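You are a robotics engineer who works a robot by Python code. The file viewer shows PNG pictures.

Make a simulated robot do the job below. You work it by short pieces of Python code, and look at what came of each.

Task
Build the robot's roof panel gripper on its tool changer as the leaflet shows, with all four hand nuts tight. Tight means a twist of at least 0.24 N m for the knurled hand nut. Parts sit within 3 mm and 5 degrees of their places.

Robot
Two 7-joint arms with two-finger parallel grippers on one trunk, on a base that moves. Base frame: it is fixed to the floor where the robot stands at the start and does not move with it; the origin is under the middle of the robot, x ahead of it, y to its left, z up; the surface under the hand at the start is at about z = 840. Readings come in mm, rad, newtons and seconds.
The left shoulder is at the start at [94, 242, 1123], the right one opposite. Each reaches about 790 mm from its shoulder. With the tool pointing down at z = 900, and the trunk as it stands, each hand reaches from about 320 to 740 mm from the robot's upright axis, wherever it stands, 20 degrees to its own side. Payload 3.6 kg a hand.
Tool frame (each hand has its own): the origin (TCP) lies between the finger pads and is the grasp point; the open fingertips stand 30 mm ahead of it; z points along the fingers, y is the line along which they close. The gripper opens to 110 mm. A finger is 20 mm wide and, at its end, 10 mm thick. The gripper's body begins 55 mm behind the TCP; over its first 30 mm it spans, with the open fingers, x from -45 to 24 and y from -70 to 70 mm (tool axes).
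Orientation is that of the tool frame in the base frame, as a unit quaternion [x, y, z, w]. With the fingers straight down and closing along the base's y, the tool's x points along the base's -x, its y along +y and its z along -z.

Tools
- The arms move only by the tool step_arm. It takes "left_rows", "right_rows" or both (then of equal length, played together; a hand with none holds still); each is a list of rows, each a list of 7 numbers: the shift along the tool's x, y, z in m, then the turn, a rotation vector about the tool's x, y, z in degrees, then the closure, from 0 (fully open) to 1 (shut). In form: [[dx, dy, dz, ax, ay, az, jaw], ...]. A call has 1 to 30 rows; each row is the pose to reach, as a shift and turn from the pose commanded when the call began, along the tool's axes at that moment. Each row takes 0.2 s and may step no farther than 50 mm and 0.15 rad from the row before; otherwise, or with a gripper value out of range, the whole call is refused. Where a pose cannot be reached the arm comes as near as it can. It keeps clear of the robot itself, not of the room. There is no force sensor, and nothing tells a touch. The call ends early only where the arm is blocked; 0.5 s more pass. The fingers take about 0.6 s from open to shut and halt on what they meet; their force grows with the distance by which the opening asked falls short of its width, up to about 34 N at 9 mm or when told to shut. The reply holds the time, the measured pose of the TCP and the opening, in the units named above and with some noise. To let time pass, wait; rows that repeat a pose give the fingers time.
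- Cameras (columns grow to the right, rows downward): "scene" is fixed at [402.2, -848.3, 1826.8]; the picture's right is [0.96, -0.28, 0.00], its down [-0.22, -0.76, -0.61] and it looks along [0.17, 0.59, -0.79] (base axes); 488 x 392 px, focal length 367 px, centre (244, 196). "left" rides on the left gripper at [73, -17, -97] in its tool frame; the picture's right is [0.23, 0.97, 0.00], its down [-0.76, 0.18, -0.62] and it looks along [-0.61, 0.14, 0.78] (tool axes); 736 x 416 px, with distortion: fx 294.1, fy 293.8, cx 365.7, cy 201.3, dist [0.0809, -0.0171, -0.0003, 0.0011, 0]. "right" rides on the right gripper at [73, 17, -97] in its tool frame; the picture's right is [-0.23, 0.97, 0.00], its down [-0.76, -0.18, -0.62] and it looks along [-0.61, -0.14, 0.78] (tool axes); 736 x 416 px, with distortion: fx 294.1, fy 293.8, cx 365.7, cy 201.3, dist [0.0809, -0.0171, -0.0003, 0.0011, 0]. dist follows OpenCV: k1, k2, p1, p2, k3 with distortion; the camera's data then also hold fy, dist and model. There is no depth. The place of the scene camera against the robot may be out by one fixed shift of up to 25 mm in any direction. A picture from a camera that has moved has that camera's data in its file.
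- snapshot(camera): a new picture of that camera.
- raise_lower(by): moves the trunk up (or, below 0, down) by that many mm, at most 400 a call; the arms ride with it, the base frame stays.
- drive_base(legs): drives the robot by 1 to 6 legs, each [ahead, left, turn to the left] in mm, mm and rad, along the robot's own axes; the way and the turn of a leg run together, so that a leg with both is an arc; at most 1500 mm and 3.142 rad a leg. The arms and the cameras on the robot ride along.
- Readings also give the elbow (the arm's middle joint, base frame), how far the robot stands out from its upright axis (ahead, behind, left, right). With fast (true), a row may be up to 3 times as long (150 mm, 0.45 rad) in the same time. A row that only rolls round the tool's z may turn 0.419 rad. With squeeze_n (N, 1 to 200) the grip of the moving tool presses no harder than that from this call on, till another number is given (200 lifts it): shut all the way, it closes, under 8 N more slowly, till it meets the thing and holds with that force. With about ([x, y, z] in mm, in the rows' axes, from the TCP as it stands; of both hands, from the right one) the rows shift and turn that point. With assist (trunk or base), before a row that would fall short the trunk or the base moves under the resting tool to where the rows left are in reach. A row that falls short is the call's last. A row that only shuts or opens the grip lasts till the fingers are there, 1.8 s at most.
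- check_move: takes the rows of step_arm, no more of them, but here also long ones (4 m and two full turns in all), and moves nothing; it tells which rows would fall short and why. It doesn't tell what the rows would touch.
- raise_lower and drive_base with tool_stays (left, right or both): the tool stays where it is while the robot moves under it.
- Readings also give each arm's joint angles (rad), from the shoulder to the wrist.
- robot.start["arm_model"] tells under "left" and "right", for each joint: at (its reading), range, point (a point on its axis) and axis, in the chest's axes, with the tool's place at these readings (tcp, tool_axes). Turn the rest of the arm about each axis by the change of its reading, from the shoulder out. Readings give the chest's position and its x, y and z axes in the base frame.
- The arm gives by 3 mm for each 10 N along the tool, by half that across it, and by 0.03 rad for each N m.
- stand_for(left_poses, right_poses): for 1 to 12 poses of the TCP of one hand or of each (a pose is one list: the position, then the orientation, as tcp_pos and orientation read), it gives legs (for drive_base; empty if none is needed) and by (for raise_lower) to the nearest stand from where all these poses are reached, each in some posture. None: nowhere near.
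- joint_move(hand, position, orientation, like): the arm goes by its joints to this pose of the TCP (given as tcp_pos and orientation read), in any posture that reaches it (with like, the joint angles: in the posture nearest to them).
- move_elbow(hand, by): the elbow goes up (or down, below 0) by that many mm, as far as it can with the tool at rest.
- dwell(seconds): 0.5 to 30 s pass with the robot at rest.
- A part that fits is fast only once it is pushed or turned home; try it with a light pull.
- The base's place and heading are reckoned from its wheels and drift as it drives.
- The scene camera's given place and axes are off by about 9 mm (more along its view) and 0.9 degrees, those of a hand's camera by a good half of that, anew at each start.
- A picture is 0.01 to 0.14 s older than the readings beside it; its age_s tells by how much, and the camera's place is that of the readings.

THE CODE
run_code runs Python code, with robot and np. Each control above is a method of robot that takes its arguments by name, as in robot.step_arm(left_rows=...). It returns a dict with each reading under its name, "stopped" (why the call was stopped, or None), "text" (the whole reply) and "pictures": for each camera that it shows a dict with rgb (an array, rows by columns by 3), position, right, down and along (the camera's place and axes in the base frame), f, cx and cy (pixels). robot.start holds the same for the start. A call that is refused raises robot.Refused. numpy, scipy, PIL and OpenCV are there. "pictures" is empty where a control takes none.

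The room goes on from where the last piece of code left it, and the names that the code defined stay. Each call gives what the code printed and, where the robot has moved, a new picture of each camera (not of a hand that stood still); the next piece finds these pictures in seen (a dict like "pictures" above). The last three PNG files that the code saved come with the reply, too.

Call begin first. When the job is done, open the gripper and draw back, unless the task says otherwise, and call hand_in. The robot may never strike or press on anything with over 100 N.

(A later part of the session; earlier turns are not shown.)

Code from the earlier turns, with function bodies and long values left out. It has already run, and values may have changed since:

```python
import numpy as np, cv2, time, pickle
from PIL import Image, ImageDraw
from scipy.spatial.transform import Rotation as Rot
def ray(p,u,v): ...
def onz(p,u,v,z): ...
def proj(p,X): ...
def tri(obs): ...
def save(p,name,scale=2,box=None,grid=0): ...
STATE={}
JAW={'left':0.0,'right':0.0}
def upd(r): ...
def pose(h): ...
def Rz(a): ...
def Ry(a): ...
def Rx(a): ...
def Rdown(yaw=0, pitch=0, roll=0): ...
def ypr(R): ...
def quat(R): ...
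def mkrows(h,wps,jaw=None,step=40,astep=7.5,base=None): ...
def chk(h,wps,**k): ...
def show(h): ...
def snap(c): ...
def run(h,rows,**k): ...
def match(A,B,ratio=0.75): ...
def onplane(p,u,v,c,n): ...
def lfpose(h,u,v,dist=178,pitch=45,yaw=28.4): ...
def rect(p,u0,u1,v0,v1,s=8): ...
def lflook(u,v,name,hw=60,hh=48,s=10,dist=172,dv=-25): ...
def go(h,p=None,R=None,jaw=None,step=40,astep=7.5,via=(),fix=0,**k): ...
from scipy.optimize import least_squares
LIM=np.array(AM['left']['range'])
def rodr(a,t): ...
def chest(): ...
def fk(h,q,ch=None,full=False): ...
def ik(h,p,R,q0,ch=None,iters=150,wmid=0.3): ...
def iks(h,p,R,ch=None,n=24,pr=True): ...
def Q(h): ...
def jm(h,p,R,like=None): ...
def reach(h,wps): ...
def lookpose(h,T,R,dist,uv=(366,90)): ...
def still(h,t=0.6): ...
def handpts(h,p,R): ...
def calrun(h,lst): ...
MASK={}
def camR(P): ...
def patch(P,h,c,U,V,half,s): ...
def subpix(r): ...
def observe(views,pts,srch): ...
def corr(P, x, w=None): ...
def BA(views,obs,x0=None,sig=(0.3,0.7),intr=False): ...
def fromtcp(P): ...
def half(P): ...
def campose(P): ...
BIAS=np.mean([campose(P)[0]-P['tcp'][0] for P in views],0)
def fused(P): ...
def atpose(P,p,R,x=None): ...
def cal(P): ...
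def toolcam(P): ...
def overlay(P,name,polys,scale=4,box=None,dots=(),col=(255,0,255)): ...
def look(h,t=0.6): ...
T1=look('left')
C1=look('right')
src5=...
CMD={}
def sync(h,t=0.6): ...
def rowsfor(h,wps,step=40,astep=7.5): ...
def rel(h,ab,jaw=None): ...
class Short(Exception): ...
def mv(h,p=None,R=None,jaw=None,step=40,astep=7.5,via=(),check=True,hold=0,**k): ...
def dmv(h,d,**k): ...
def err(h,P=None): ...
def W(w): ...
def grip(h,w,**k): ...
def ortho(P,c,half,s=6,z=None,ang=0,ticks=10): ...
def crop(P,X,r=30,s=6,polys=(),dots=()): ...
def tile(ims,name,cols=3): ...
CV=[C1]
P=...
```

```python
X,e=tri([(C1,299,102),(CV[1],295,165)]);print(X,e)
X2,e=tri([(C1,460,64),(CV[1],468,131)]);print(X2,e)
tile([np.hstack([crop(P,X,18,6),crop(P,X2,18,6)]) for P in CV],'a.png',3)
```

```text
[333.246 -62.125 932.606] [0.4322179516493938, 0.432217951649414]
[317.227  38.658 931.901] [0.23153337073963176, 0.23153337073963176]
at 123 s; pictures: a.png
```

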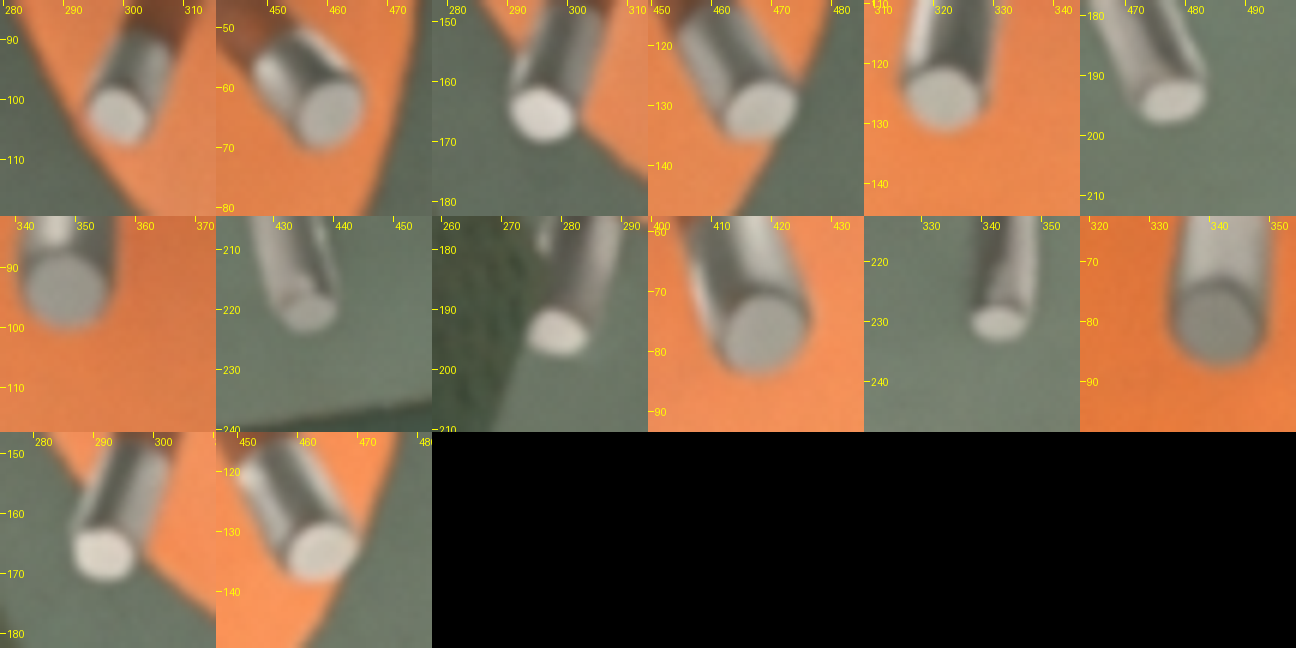

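```python
src6=r'''
from scipy.ndimage import map_coordinates, gaussian_filter1d
def circ(c,r,n=32,a0=0,a1=360,R=None):
    a=np.radians(np.linspace(a0,a1,n)); X=np.stack([r*np.cos(a),r*np.sin(a),0*a],1)
    return np.array(c,float)+(X if R is None else X@R.T)
def seg(a,b,n=10): return np.linspace(np.array(a,float),np.array(b,float),n)
def sil(P,c,r,z0,z1,n=6):
    d=np.array(P['position'][:2])-np.array(c[:2]); D=np.linalg.norm(d); a=np.arctan2(d[1],d[0]); b=np.arccos(min(1,r/D))
    return [seg([c[0]+r*np.cos(a+s*b),c[1]+r*np.sin(a+s*b),z0],[c[0]+r*np.cos(a+s*b),c[1]+r*np.sin(a+s*b),z1],n) for s in(1,-1)]
def arc(P,c,r,near=True,span=80,n=14):
    d=np.array(P['position'][:2])-np.array(c[:2]); a=np.degrees(np.arctan2(d[1],d[0]))+(0 if near else 180)
    return circ(c,r,n,a-span,a+span)
def efit(views,model,x0,free=None,rng=(5,3,2,1.5),mask=True,feat=None,minG=2.0,pr=True,prior=None):
    x=np.array(x0,float); free=np.arange(len(x)) if free is None else np.array(free)
    ims=[(P['rgb'].astype(np.float32) if feat is None else feat(P['rgb'].astype(np.float32))[...,None]) for P in views]
    xs=x.copy()
    for R_ in rng:
        data=[]
        for P,im in zip(views,ims):
            uvs=[proj(P,c) for c in model(x,P)]
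            T=np.vstack([np.gradient(u,axis=0) for u in uvs]); uv=np.vstack(uvs); T/=np.linalg.norm(T,axis=1)[:,None]+1e-9; N=np.stack([-T[:,1],T[:,0]],1)
            s=np.arange(-R_-1,R_+1.01,0.25)
            pr_=0
            for o in(-0.8,0,0.8):
                S_=uv[:,None]+s[None,:,None]*N[:,None]+o*T[:,None]
                pr_=pr_+np.stack([map_coordinates(im[...,c],[S_[...,1],S_[...,0]],order=1,mode='nearest') for c in range(im.shape[2])],-1)/3
            g=np.linalg.norm(gaussian_filter1d(pr_,2.5,axis=1,order=1,mode='nearest'),axis=2)*4
            gw=g*np.exp(-0.5*(s/(1.2*R_))**2); gw[:,:4]=0; gw[:,-4:]=0
            k=gw.argmax(1); i=np.arange(len(k))
            for _ in range(3):
                k=np.clip(k,1,len(s)-2); k=k+(g[i,k+1]>g[i,k])*1-((g[i,k-1]>g[i,k])&(g[i,k+1]<=g[i,k]))*1
            k=np.clip(k,1,len(s)-2); a,b,c=g[i,k-1],g[i,k],g[i,k+1]
            off=s[k]+0.25*np.clip((a-c)/(2*(a-2*b+c)-1e-9),-1,1)
            ok=(b>minG)&(b>=a)&(b>=c)&(uv[:,0]>3)&(uv[:,0]<732)&(uv[:,1]>3)&(uv[:,1]<412)
            if mask is True and P.get('w',0)>105: ok&=MASK[P['h']][np.clip(uv[:,1].astype(int),0,415),np.clip(uv[:,0].astype(int),0,735)]>0
            elif mask: ok&=gmask(P)[np.clip(uv[:,1].astype(int),0,415),np.clip(uv[:,0].astype(int),0,735)]>0
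            data.append((uv+off[:,None]*N,N,ok*np.minimum(1,b/10)**.5))
        def f(y):
            z=x.copy(); z[free]=y
            r=[(((np.vstack([proj(P,c) for c in model(z,P)])-d[0])*d[1]).sum(1)*d[2]) for P,d in zip(views,data)]
            r.append((y-xs[free])*0.01)
            if prior is not None: r.append(np.atleast_1d(prior(z)))
            return np.concatenate(r)
        so=least_squares(f,x[free],loss='cauchy',f_scale=max(0.4,R_/4),diff_step=None,x_scale=1.0,max_nfev=15); x[free]=so.x
    w=np.concatenate([d[2] for d in data]); r=so.fun[:len(w)][w>0]
    if pr: print('fit',x.round(2),'n',len(r),'/',len(w),'mad %.2f px'%(1.48*np.median(abs(r))))
    return x
def gmask(P):
    h=P['h']; T=toolcam(P); m=np.ones((416,736),np.uint8); w=P['w']/2
    for s in(1,-1):
        for (z0,z1,t0,t1) in((10,30,10,10),(-50,12,22,15)):
            pts=[[x,s*(w+y),z] for x in(-10,10) for z,t in((z0,t0),(z1,t1)) for y in(0,t)]
            cv2.fillConvexPoly(m,cv2.convexHull(proj(T,pts).astype(np.int32)),0)
    body={'left':[(0,285),(95,212),(560,280),(615,365),(640,416),(0,416)],'right':[(736,235),(680,203),(140,285),(75,378),(50,416),(736,416)]}[h]
    cv2.fillPoly(m,[np.array(body)],0)
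    return cv2.erode(m,np.ones((5,5)))
'''
open('/workdir/h6.py','w').write(src6); exec(src6)
def mstud(x,P): return [circ(x[:3],x[3],20)]
def mstud2(x,P): return [circ(x[:3],x[3],20)]+sil(P,x[:2],x[4],x[2]-12,x[2]-3)
s1=efit(CV,mstud2,[*X,3.3,4],rng=(2,1.5,1.2)); s2=efit(CV,mstud2,[*X2,3.3,4],rng=(2,1.5,1.2))
cc_=(s1+s2)/2; print(np.linalg.norm(s1[:2]-s2[:2]),np.degrees(np.arctan2(s2[1]-s1[1],s2[0]-s1[0])))
ch=efit(CV,lambda x,P:[circ(x[:3],x[3],90)],[cc_[0],cc_[1],882,72],rng=(10,6,3,2),feat=lambda im:im[...,0]-im[...,2])
print(tri([(C1,309,77),(CV[1],308,131)]),tri([(C1,443,45),(CV[1],451,97)]))
tile([overlay(P,None,[circ(ch[:3],ch[3],90)]+mstud2(s1,P)+mstud2(s2,P),2,(230,0,530,250)) for P in (CV[1],CV[3])],'a.png',2)
```

```text
fit [336.05 -63.26 928.74   2.96   3.32] n 202 / 224 mad 0.81 px
fit [318.77  38.98 929.84   3.24   4.04] n 224 / 224 mad 0.93 px
103.69262203163927 99.59434266956082
fit [327.59 -12.49 877.12  75.33] n 485 / 630 mad 0.77 px
(array([329.417, -59.683, 894.117]), [0.03682405531780831, 0.036824055317806255]) (array([318.431,  41.057, 875.86 ]), [0.44130960987948714, 0.44130960987943835])
at 123 s; pictures: a.png
```

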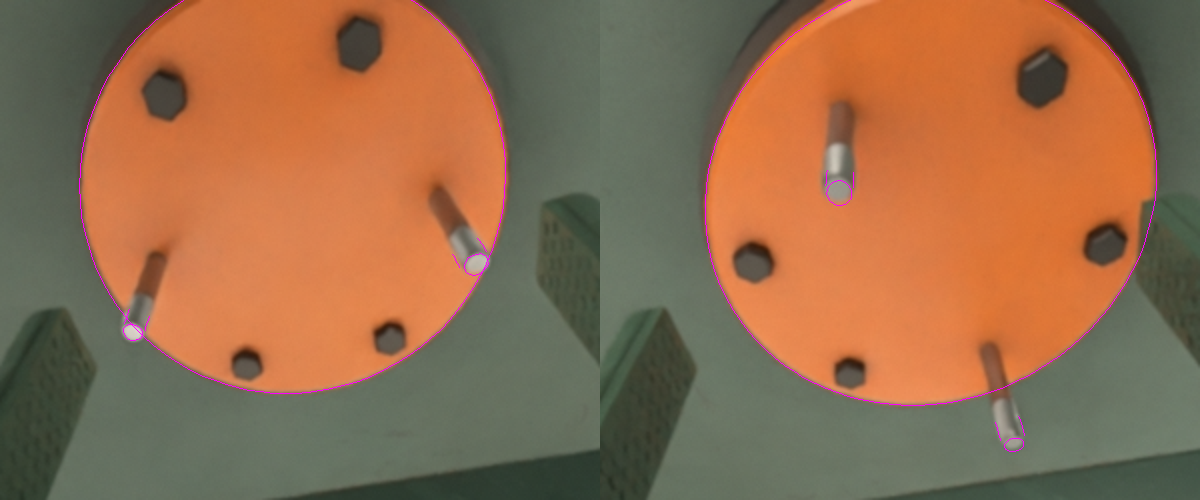

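```python
mv('right',[330,-330,1080],Rdown(10,0)); show('right')
o=iks('right',[300,-400,1050],Rdown(125,10),n=16)
print(robot.stand_for(left_poses=[[945,96,870]+quat(Rdown(10,0))]))
print(robot.stand_for(right_poses=[[900,-376,870]+quat(Rdown(90,0))]))
print(robot.stand_for(right_poses=[[1024,-376,870]+quat(Rdown(98,0))]))
```

```text
right pos [ 327.6 -330.3 1080.4] ypr [10.21 -0.24 -0.09] w 109.8 q [2.276, 1.353, -2.248, 2.327, -2.053, 1.73, -2.923] elbow [131.5, -539.7, 1309.7]
   [-0.43  1.44  0.47  2.18 -2.16  1.96  0.87] margin 0.33 elbow [  58. -552. 1233.]
   [ 0.02  1.9  -0.27  2.18 -1.66  1.33  1.06] margin 0.33 elbow [  83. -539. 1362.]
   [-0.38  1.42  0.43  2.18  2.27 -1.99 -0.97] margin 0.33 elbow [  58. -552. 1228.]
   [ 1.37  1.63 -1.41  2.18 -2.    1.77  0.95] margin 0.33 elbow [  61. -554. 1272.]
   [ 2.19 -0.22  2.2   2.18 -1.59 -1.2   2.79] margin 0.18 elbow [ 325. -197. 1413.]
   [ 2.01 -0.32  2.03  2.18  0.92  1.46 -1.17] margin 0.08 elbow [ 339. -168. 1364.]
   [ 1.22 -0.38  1.28  2.18 -0.27 -2.72 -2.76] margin 0.02 elbow [ 325. -150. 1154.]
{'stopped': None, 'text': 'legs: None\nby: None', 'legs': None, 'by': None, 'pictures': {}}
{'stopped': None, 'text': 'legs: [[150.0, -300.0, 0.0], [0.0, 0.0, 1.047]]\nby: -100.0', 'legs': [[150.0, -300.0, 0.0], [0.0, 0.0, 1.047]], 'by': -100.0, 'pictures': {}}
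{'stopped': None, 'text': 'legs: None\nby: None', 'legs': None, 'by': None, 'pictures': {}}
at 125 s; pictures: scene, right
```

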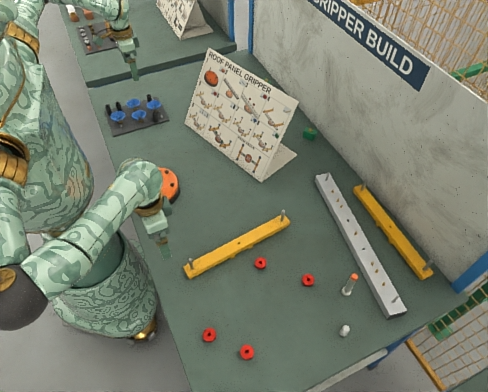

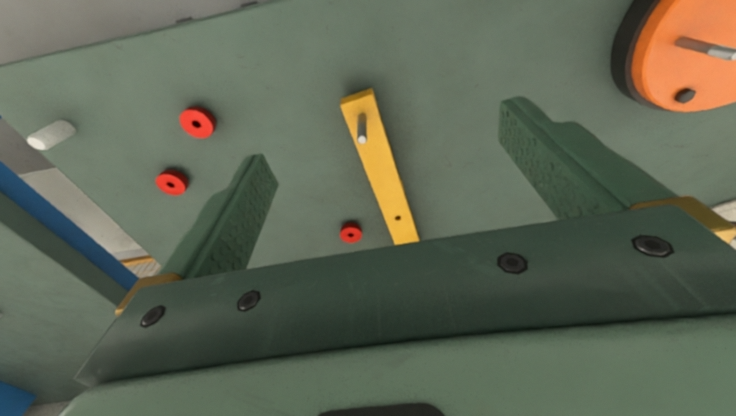

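```python
mv('right',[330,-400,1150],Rdown(0,0))
q,e,el=ik('right',np.array([300,-420,1150.]),Rdown(120,10),[1.37,1.5,-1.41,2.18,2.2,-1.9,-0.9]); print(q,e,el)
try:
    r=jm('right',[300,-420,1150],Rdown(120,10),like=q); 
except robot.Refused as e: print(e)
P=sync('right'); show('right'); B1=P; save(P,'a.png',2,grid=50)
```

```text
Traceback (most recent call last):
  File "code29", line 2, in <module>
    mv('right',[330,-400,1150],Rdown(0,0))
    ~~^^^^^^^^^^^^^^^^^^^^^^^^^^^^^^^^^^^^
Short: right hand would fall short: row 1, 2 (row 1: joint 3, 7 at its end (1 is at the shoulder); short by 6.0 mm and 0.0 rad; another posture of the arm reaches the last pose; with assist the robot looks for a place from which the rows are in reach)
at 125 s; pictures: scene
```

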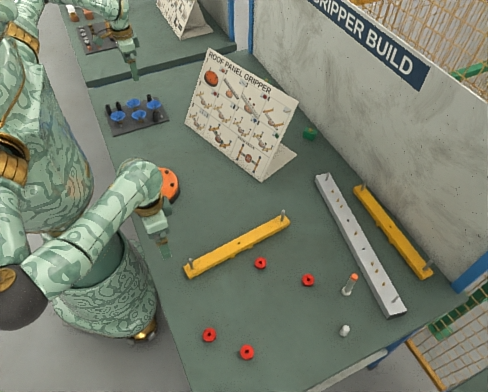

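```python
q,e,el=ik('right',np.array([300,-420,1150.]),Rdown(120,10),[1.37,1.5,-1.41,2.18,2.2,-1.9,-0.9]); print(q,e,el)
try:
    r=jm('right',[300,-420,1150],Rdown(120,10),like=q); 
except robot.Refused as e: print(e)
P=sync('right'); show('right'); B1=P; save(P,'a.png',2,grid=50)
```

```text
[ 0.881  1.703 -0.632  2.12   2.612 -2.064 -0.91 ] 3.935672887164622e-05 [  48.424 -552.715 1304.172]
right pos [ 300.8 -419.5 1149.6] ypr [119.88  10.13  -0.1 ] w 109.8 q [0.82, 1.714, -0.585, 2.119, 2.604, -2.04, -0.927] elbow [45.6, -550.5, 1307.9]
at 131 s; pictures: scene, right, a.png
```

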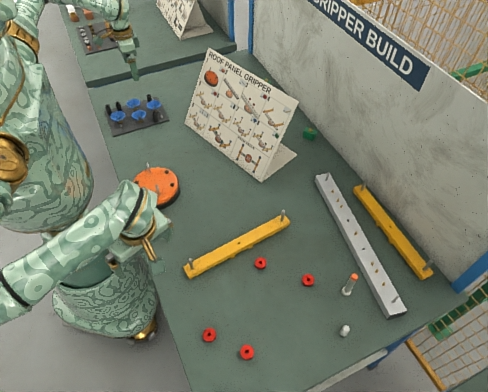

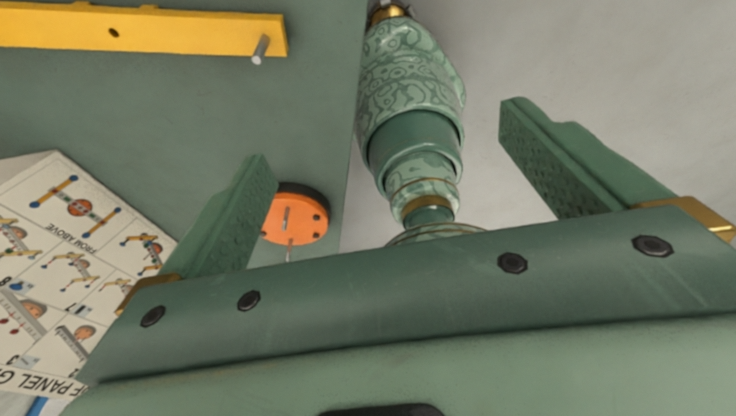

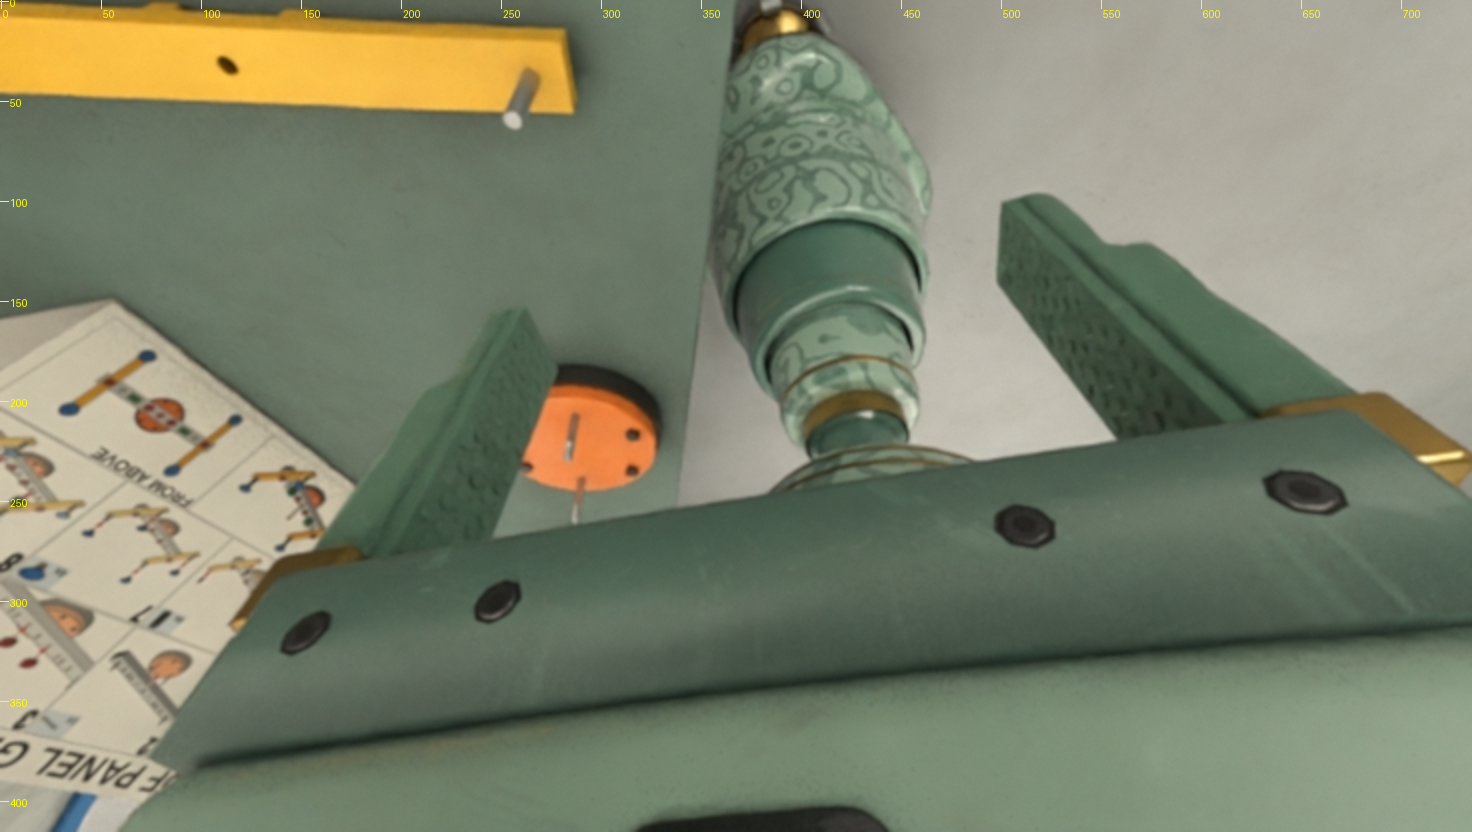

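```python
mv('right',[260,-400,1100],Rdown(122,38)); B2=look('right')
ax0=np.array([-3.4,3.1])
def rings(P):
    pl=[]
    for z in (500,600,700,800,900,1000,1100):
        d=P['position'][:2]-ax0; d/=np.linalg.norm(d); t=np.array([-d[1],d[0]])
        pl.append(seg([*(ax0-200*t),z],[*(ax0+200*t),z]))
    for r in(-200,-150,-100,-50,0,50,100,150,200): pl.append(seg([*(ax0+r*t),500],[*(ax0+r*t),1100]))
    return pl
overlay(B2,'a.png',rings(B2),3,(180,0,620,300));
print(onz(B1,366,0,840),onz(B1,338,253,840))
```

```text
[ 286.415 -400.633  840.   ] [193.938 135.927 840.   ]
at 133 s; pictures: scene, right, a.png
```

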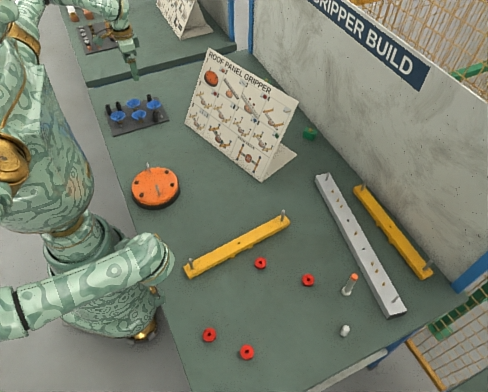

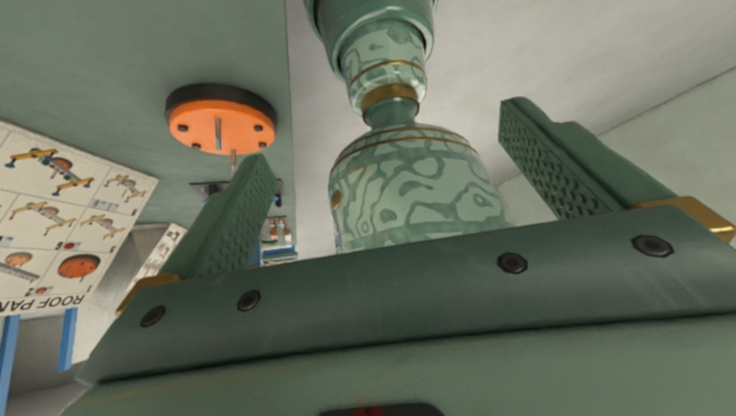

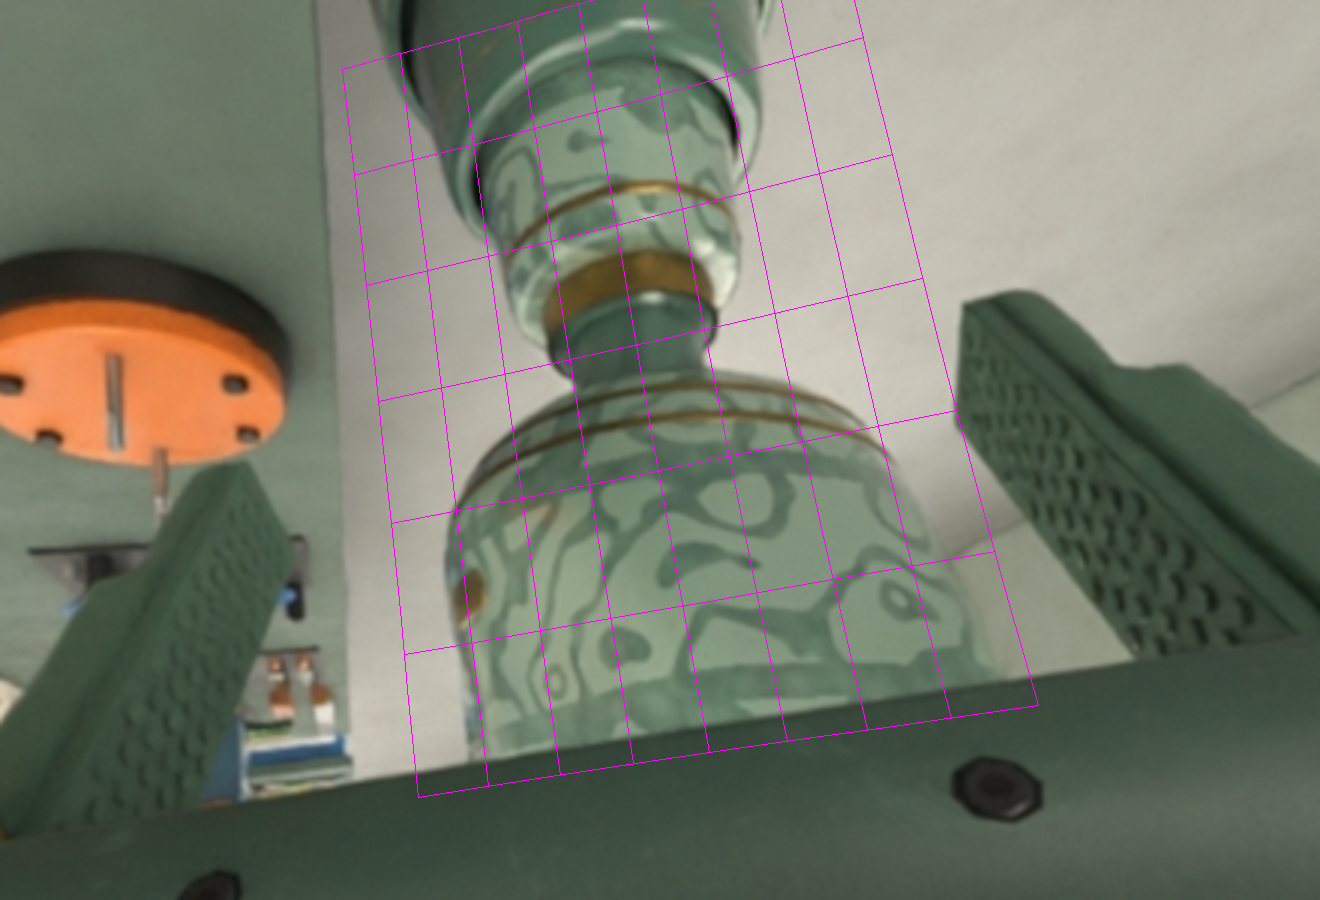

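```python
src7=r'''
TF={'o':np.array([327.5,-12.4]),'a':9.6}
def tw(X,Y,z=None):
    p=TF['o']+Rz(TF['a'])[:2,:2]@np.array([X,Y],float); return p if z is None else np.r_[p,z]
def wt(p):
    p=np.array(p,float); q=Rz(-TF['a'])[:2,:2]@(p[:2]-TF['o']); return q if len(p)==2 else np.r_[q,p[2]]
def Rt(yaw=0,pitch=0,roll=0): return Rdown(yaw+TF['a'],pitch,roll)
def base():
    x,y,a=STATE['robot x, y, heading']; return np.array([x,y]),np.degrees(a)
def where():
    b,a=base(); print('base T',wt(b).round(1),'hdg',round(a-TF['a'],1),'chest z',STATE['chest position'][2])
    for h in('left','right'):
        p,R=pose(h); y=ypr(R); y[0]-=TF['a']; print(' ',h,'T',wt(p).round(1),'ypr',y.round(1),'w',STATE[h+'_gripper_width'],'q',Q(h).round(2),'elbow T',wt(STATE[h+'_elbow']).round(0))
def goto(X,Y,hdg=None,turn_first=False,**k):
    b,a=base(); da=0 if hdg is None else (hdg+TF['a']-a+180)%360-180
    d=Rz(-(a+(da if turn_first else 0)))[:2,:2]@(tw(X,Y)-b)
    legs=[]
    if np.linalg.norm(d)>3: legs.append([float(d[0]),float(d[1]),0.])
    if abs(da)>0.5: legs.insert(0 if turn_first else len(legs),[0.,0.,float(np.radians(da))])
    if legs: r=upd(robot.drive_base(legs=legs,**k))
    sync('left');sync('right',0.5); where()
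def lift(by,**k):
    upd(robot.raise_lower(by=float(by),**k)); sync('left');sync('right',0.5)
def rb(x,y,z):
    b,a=base(); return np.r_[b+Rz(a)[:2,:2]@np.array([x,y],float),z]
def Rb(yaw=0,pitch=0): return Rdown(base()[1]+yaw,pitch)
'''
open('/workdir/h7.py','w').write(src7); exec(src7)
mv('right',[330,-330,1120],Rdown(0,0)); sync('left'); mv('left',[300,330,1120],Rdown(10,0)); where()
goto(-325,-450,0)
goto(-325,-450,55)
```

```text
base T [-323.7   70.5] hdg -9.7 chest z 1273.0
  left T [  28.5  339.8 1115.4] ypr [ 0.5 -0.1  0.1] w 110.1 q [ 2.27  1.44 -2.08  2.42  2.33 -1.93  1.78] elbow T [-122.  587. 1298.]
  right T [ -49.6 -315.  1119.8] ypr [-9.1  0.2 -0.2] w 109.8 q [ 1.    1.3  -0.7   2.31  2.5  -2.37  1.83] elbow T [-270. -485. 1230.]
base T [-323. -462.] hdg 0.3 chest z 1272.1
  left T [ -25.8 -135.2 1115. ] ypr [10.4 -0.1  0.1] w 110.1 q [ 2.27  1.43 -2.08  2.42  2.33 -1.93  1.77] elbow T [-214.   84. 1300.]
  right T [   9.5 -792.  1119.9] ypr [ 0.7  0.3 -0.1] w 109.8 q [ 1.    1.3  -0.7   2.31  2.5  -2.37  1.82] elbow T [-175. -999. 1229.]
base T [-326.  -446.7] hdg 55.0 chest z 1271.8
  left T [-419.3  -18.3 1115.5] ypr [65.  -0.1  0.1] w 110.1 q [ 2.27  1.43 -2.08  2.42  2.33 -1.93  1.77] elbow T [-708.  -47. 1300.]
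  right T [ 136.9 -374.2 1119.9] ypr [55.2  0.2 -0.1] w 109.8 q [ 1.    1.3  -0.7   2.31  2.5  -2.37  1.82] elbow T [ 197. -645. 1231.]
at 148 s; pictures: scene, right, left
```

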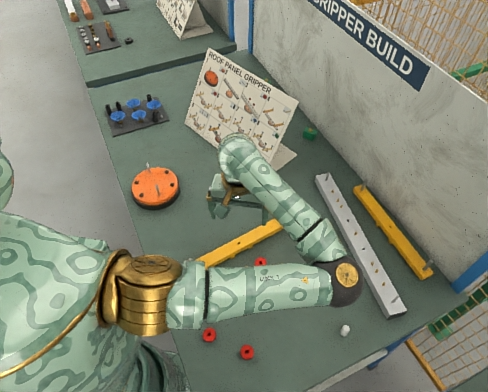

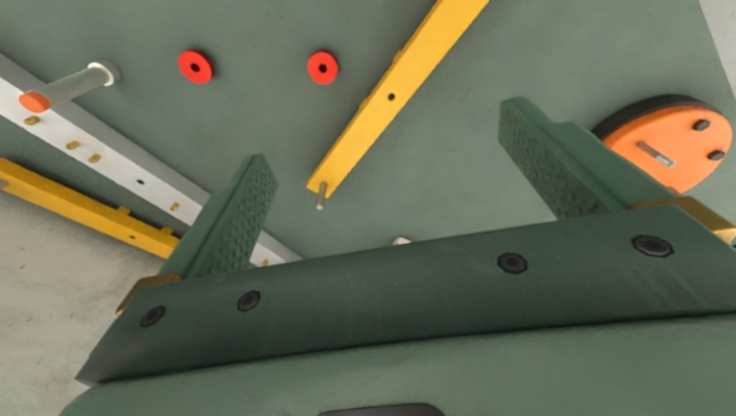

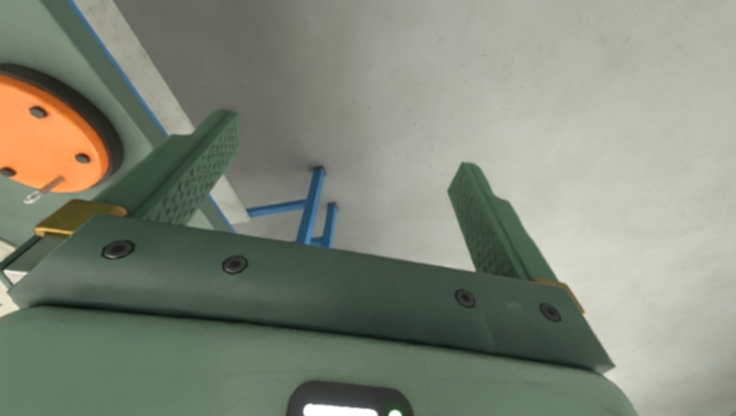

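```python
V=[]
for p,R in [(tw(330,-450,1120),Rt(0,10)),(tw(420,-330,1060),Rt(0,15)),(tw(420,-570,1080),Rt(0,15)),(tw(450,-450,1060),Rt(0,10))]:
    try: mv('right',p,R)
    except Short as e: print(e); continue
    V.append(look('right')); where()
save(V[0],'a.png',2,grid=50)
tile([ortho(P,tw(540,-450,865),(140,330),2,ang=TF['a'],ticks=50) for P in V[1:]],'b.png',1)
```

```text
base T [-326.  -446.7] hdg 55.0 chest z 1271.8
  left T [-419.3  -18.3 1115.5] ypr [65.  -0.1  0.1] w 110.1 q [ 2.27  1.43 -2.08  2.42  2.33 -1.93  1.77] elbow T [-708.  -47. 1300.]
  right T [ 328.3 -446.7 1120. ] ypr [ 0.2 10.  -0.1] w 109.8 q [ 0.83  1.58 -0.63  1.85  2.09 -1.98  1.87] elbow T [ 172. -707. 1278.]
base T [-326.  -446.7] hdg 55.0 chest z 1271.8
  left T [-419.3  -18.4 1115.5] ypr [65.  -0.1  0.1] w 110.1 q [ 2.27  1.43 -2.08  2.42  2.33 -1.93  1.77] elbow T [-708.  -47. 1300.]
  right T [ 417.9 -330.5 1059.8] ypr [ 0.1 14.7 -0.2] w 109.8 q [ 1.04  0.99 -0.65  1.27  1.62 -2.09  1.7 ] elbow T [ 201. -556. 1185.]
base T [-326.  -446.7] hdg 55.0 chest z 1271.8
  left T [-419.2  -18.2 1115.5] ypr [65.  -0.1  0.1] w 110.1 q [ 2.27  1.43 -2.08  2.42  2.33 -1.93  1.77] elbow T [-708.  -47. 1300.]
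  right T [ 420.9 -570.3 1081.1] ypr [-0.  15.   0.1] w 109.8 q [ 0.56  1.85 -0.79  1.55  2.   -1.29  1.16] elbow T [ 145. -736. 1337.]
base T [-326.  -446.7] hdg 55.0 chest z 1271.8
  left T [-419.3  -18.4 1115.6] ypr [65.  -0.1  0.1] w 110.1 q [ 2.27  1.43 -2.08  2.42  2.33 -1.93  1.77] elbow T [-708.  -47. 1300.]
  right T [ 450.1 -451.5 1060.9] ypr [ 0.1  9.9 -0. ] w 109.8 q [ 0.84  1.21 -0.46  1.22  1.76 -2.03  1.44] elbow T [ 199. -629. 1200.]
at 157 s; pictures: scene, right, a.png, b.png
```

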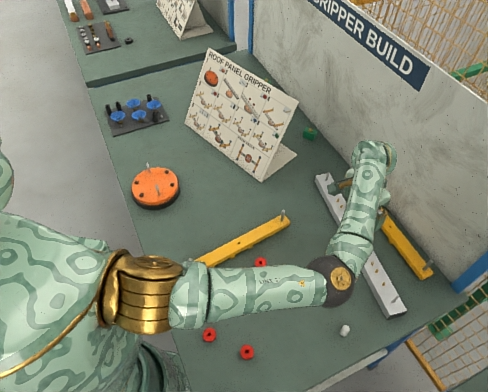

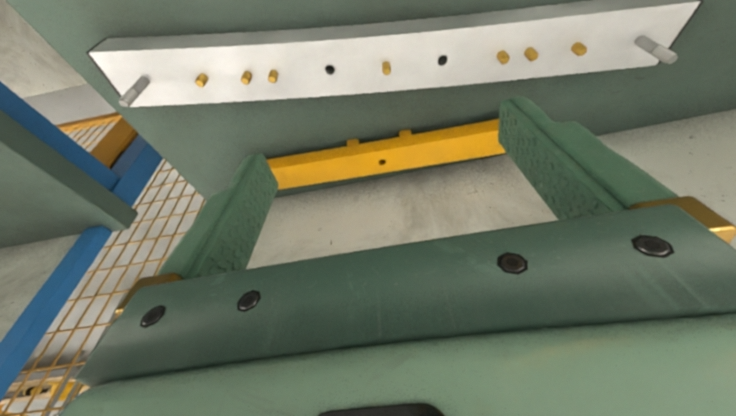

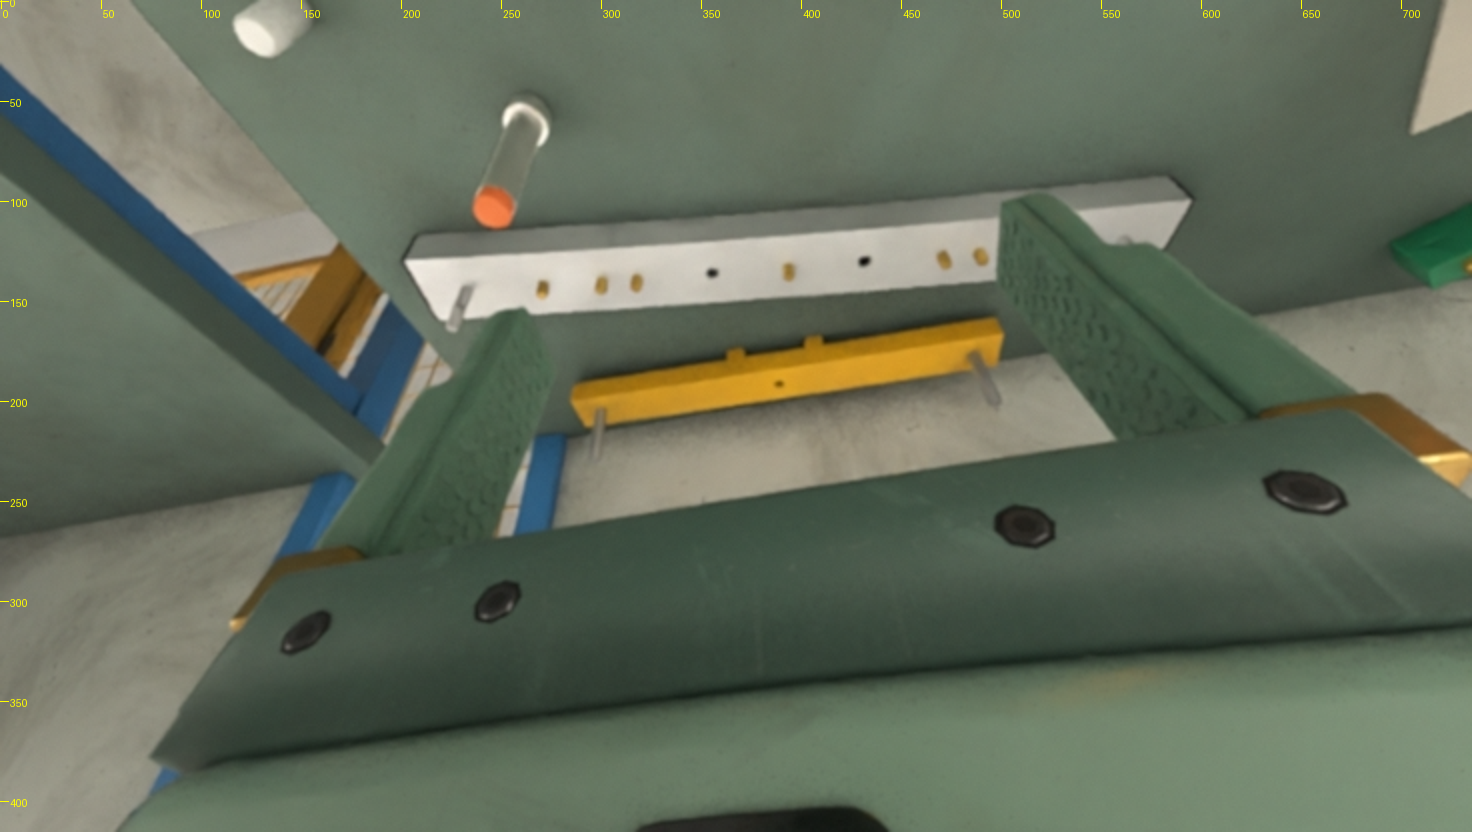

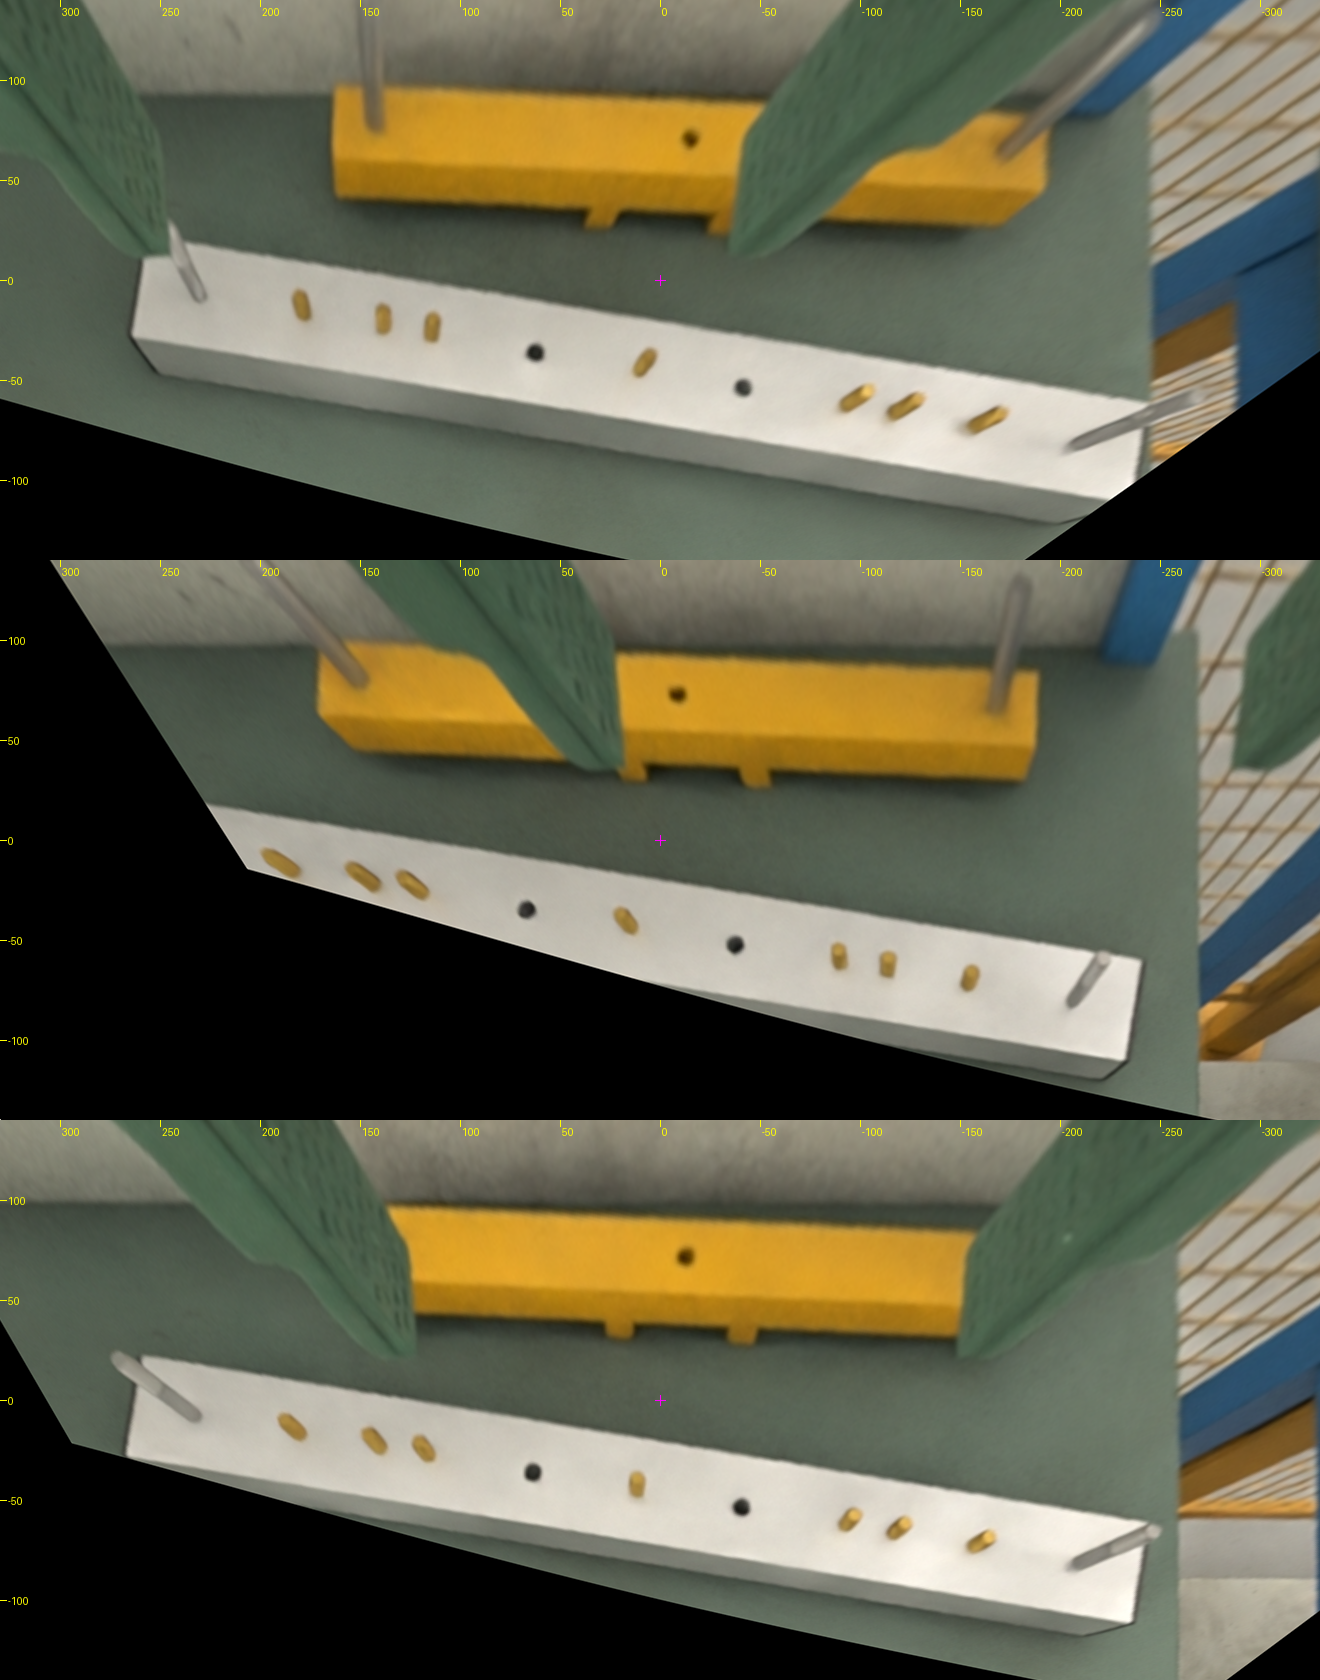

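```python
src8=r'''
def shift(P,t):
    N=dict(P); N['position']=P['position']+np.array(t); return N
def mfit(views,model,x0,free=None,rng=(5,3,2,1.5),sig=0.45,pr=True,**k):
    # efit with a small free shift of each view
    n=len(x0); free=list(range(n)) if free is None else list(free)
    x=efit(views,model,x0,free,rng=rng[:-1] or rng,pr=False,**k)
    if len(views)==1: return efit(views,model,x,free,rng=rng[-1:],pr=pr,**k)
    vs=[dict(P,_i=i) for i,P in enumerate(views)]
    def m2(y,P): return [c-y[n+3*P['_i']:n+3*P['_i']+3] for c in model(y[:n],P)]
    y=efit(vs,m2,np.r_[x,np.zeros(3*len(vs))],free+list(range(n,n+3*len(vs))),rng=(max(2,rng[-1]),rng[-1]),prior=lambda y:y[n:]/sig*0.5,pr=False,**k)
    vv=[shift(P,y[n+3*i:n+3*i+3]) for i,P in enumerate(views)]
    global LASTV; LASTV=vv
    x=efit(vv,model,y[:n],free,rng=rng[-1:],pr=pr,**k)
    if pr: print('  shifts',y[n:].round(1))
    return x
def frame(X,Y,a,z=0):
    R=Rz(a+TF['a']); o=tw(X,Y,z); return lambda pts: o+np.array(pts,float)@R.T
def rectl(hl,hw,z,n=24,m=6,ends=True):
    o=[seg([-hl+3,s*hw,z],[hl-3,s*hw,z],n) for s in(1,-1)]
    return o+([seg([s*hl,-hw+3,z],[s*hl,hw-3,z],m) for s in(1,-1)] if ends else [])
'''
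open('/workdir/h8.py','w').write(src8); exec(src8)
def mbeam(x,P):
    F=frame(x[0],x[1],x[2]); return [F(c) for c in rectl(x[4],x[5],x[3])+[circ([s*x[6],0,x[3]],x[7],16) for s in(1,-1)]]
def tri_ortho(c,z,pts):  # pts: (view,px,py) in the ortho tiles above
    return tri([(P,*proj(P,tw(540+140-py/2,-450+330-px/2,865))[0]) for P,px,py in pts])
for pts in ([(V[1],535,352),(V[2],526,909-560),(V[3],533,1472-1120)],[(V[1],743,387),(V[2],735,944-560),(V[3],741,1507-1120)],[(V[1],690,138),(V[2],677,694-560),(V[3],685,1256-1120)],[(V[1],1150,100),(V[2],1197,640-560)]):
    X,e=tri_ortho(0,0,pts); print(wt(X),e)
bm=mfit(V,mbeam,[494,-438,80.6,869,254,25,52,4.5],rng=(4,3,2,1.5))
def mbar(x,P):
    F=frame(x[0],x[1],x[2]); return [F(c) for c in rectl(x[4],x[5],x[3])+[circ([0,0,x[3]],x[6],16)]]
b2=mfit(V,mbar,[604,-461,87.7,872,176,18,4.5],rng=(4,3,2,1.5))
tile([overlay(P,None,mbeam(bm,P)+mbar(b2,P),2,(50,0,736,240)) for P in (V[0],V[3])],'a.png',1)
```

```text
[ 501.65  -386.706  869.881] [0.7798732504497415, 0.9047790375189143, 0.7353436744749812]
[ 484.548 -489.091  869.713] [0.7787985232824196, 0.8476118273855295, 0.5916778437827712]
[ 604.855 -461.552  872.432] [1.1487370286595866, 0.7463423063457626, 0.5941714823812663]
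[ 660.659 -730.167  841.53 ] [2.907688522202388, 2.9076885222023554]
fit [ 492.15 -438.62   80.54  871.97  248.49   25.02   51.6     4.  ] n 326 / 368 mad 0.18 px
  shifts [-0.1  0.3 -0.1  0.5 -1.1  1.8 -0.2 -0.1 -0.1  0.1  0.   0.1]
fit [ 603.63 -462.25   87.49  874.3   173.9    18.04    3.72] n 255 / 304 mad 0.16 px
  shifts [-0.2  0.6  0.   0.2 -0.8  2.3 -0.1 -0.1 -0.2  0.1  0.   0.1]
at 157 s; pictures: a.png
```

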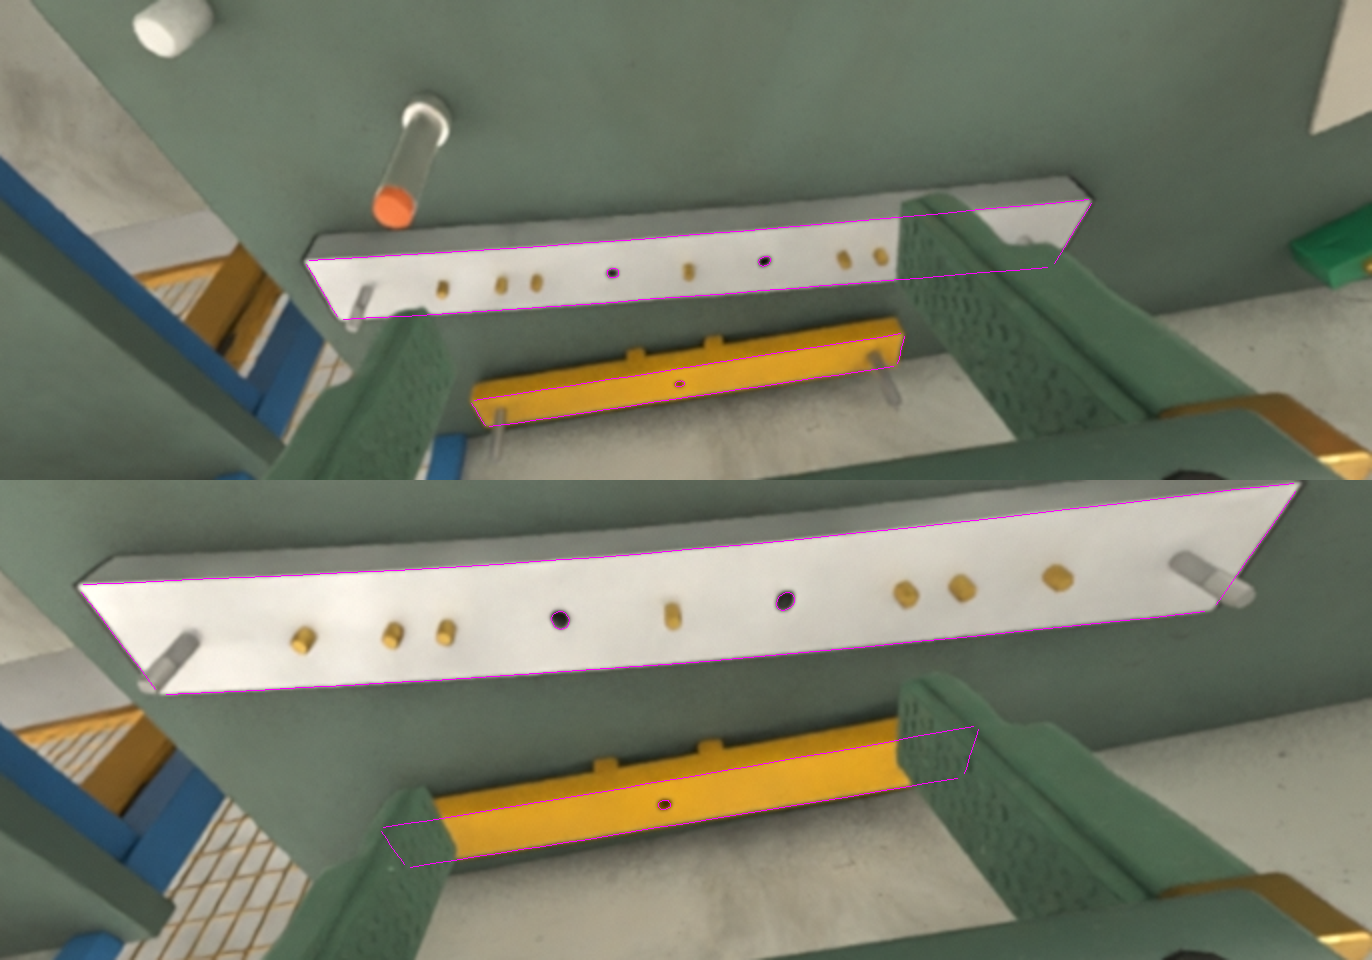

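```python
def chest_at(X,Y,hdg,z):
    pit=max(0,12-(z-1127)*0.05); R=Rz(hdg+TF['a']); c=np.r_[tw(X,Y),0]+R@np.array([6+347*np.sin(np.radians(pit)),0,z]); return c,R@Ry(pit)
def tryik(h,p,R,b,q0=None):
    q,e,el=ik(h,np.array(p,float),R,Q(h) if q0 is None else q0,chest_at(*b)); print(q.round(2),'err %.1f'%e,'margin %.2f'%np.minimum(q-LIM[:,0],LIM[:,1]-q).min(),'elbowT',wt(el).round(0)); return q
for b in [(-285,-400,65,1272),(-285,-400,75,1272),(-275,-400,70,1272)]:
    tryik('right',tw(492,-438,876),Rt(80.5),b); tryik('right',tw(492,-438,1050),Rt(80.5),b)
mv('right',tw(300,-450,1100),Rt(60,0))
goto(-283,-410,70,turn_first=True)
mv('right',tw(492,-438.6,1000),Rt(80.5)); P=look('right'); where(); print(err('right',P))
```

```text
[ 0.17  1.15 -0.04  0.82  1.69 -1.58 -0.48] err 0.0 margin 0.79 elbowT [ 231. -536. 1145.]
[ 0.73  1.68 -0.9   1.14  2.25 -1.65 -0.3 ] err 0.0 margin 0.61 elbowT [ 244. -578. 1290.]
[ 0.13  1.57 -1.12  0.87  2.7  -0.97 -0.89] err 0.0 margin 0.17 elbowT [ 267. -478. 1244.]
[ 1.42  1.92 -1.59  1.18  2.24 -1.66 -0.35] err 0.0 margin 0.63 elbowT [ 235. -563. 1289.]
[-0.21  1.48 -0.43  0.95  2.27 -1.11 -0.63] err 0.0 margin 0.59 elbowT [ 266. -525. 1225.]
[ 1.17  1.83 -1.39  1.24  2.26 -1.6  -0.31] err 0.0 margin 0.60 elbowT [ 246. -578. 1299.]
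base T [-281.8 -414.5] hdg 69.8 chest z 1273.5
  left T [-483.7  -19.5 1115.5] ypr [79.9 -0.1  0.2] w 110.1 q [ 2.27  1.43 -2.08  2.42  2.33 -1.93  1.77] elbow T [-759. -119. 1301.]
  right T [ 321.6 -250.9 1101.1] ypr [75.1 -0.2  0.2] w 109.8 q [ 0.56  1.58 -0.42  1.83  2.25 -1.99  0.82] elbow T [ 265. -534. 1278.]
base T [-281.8 -414.5] hdg 69.8 chest z 1273.5
  left T [-483.7  -19.5 1115.5] ypr [79.9 -0.1  0.2] w 110.1 q [ 2.27  1.43 -2.08  2.42  2.33 -1.93  1.77] elbow T [-759. -119. 1301.]
  right T [ 488.2 -441.4 1003.2] ypr [80.4 -0.1 -0.1] w 109.8 q [ 0.6   1.76 -1.1   1.18  2.35 -1.33 -0.44] elbow T [ 254. -565. 1308.]
(array([-2.802, -1.89 ,  3.458]), array([-0.074, -0.106, -0.033]))
at 165 s; pictures: scene, right, left
```

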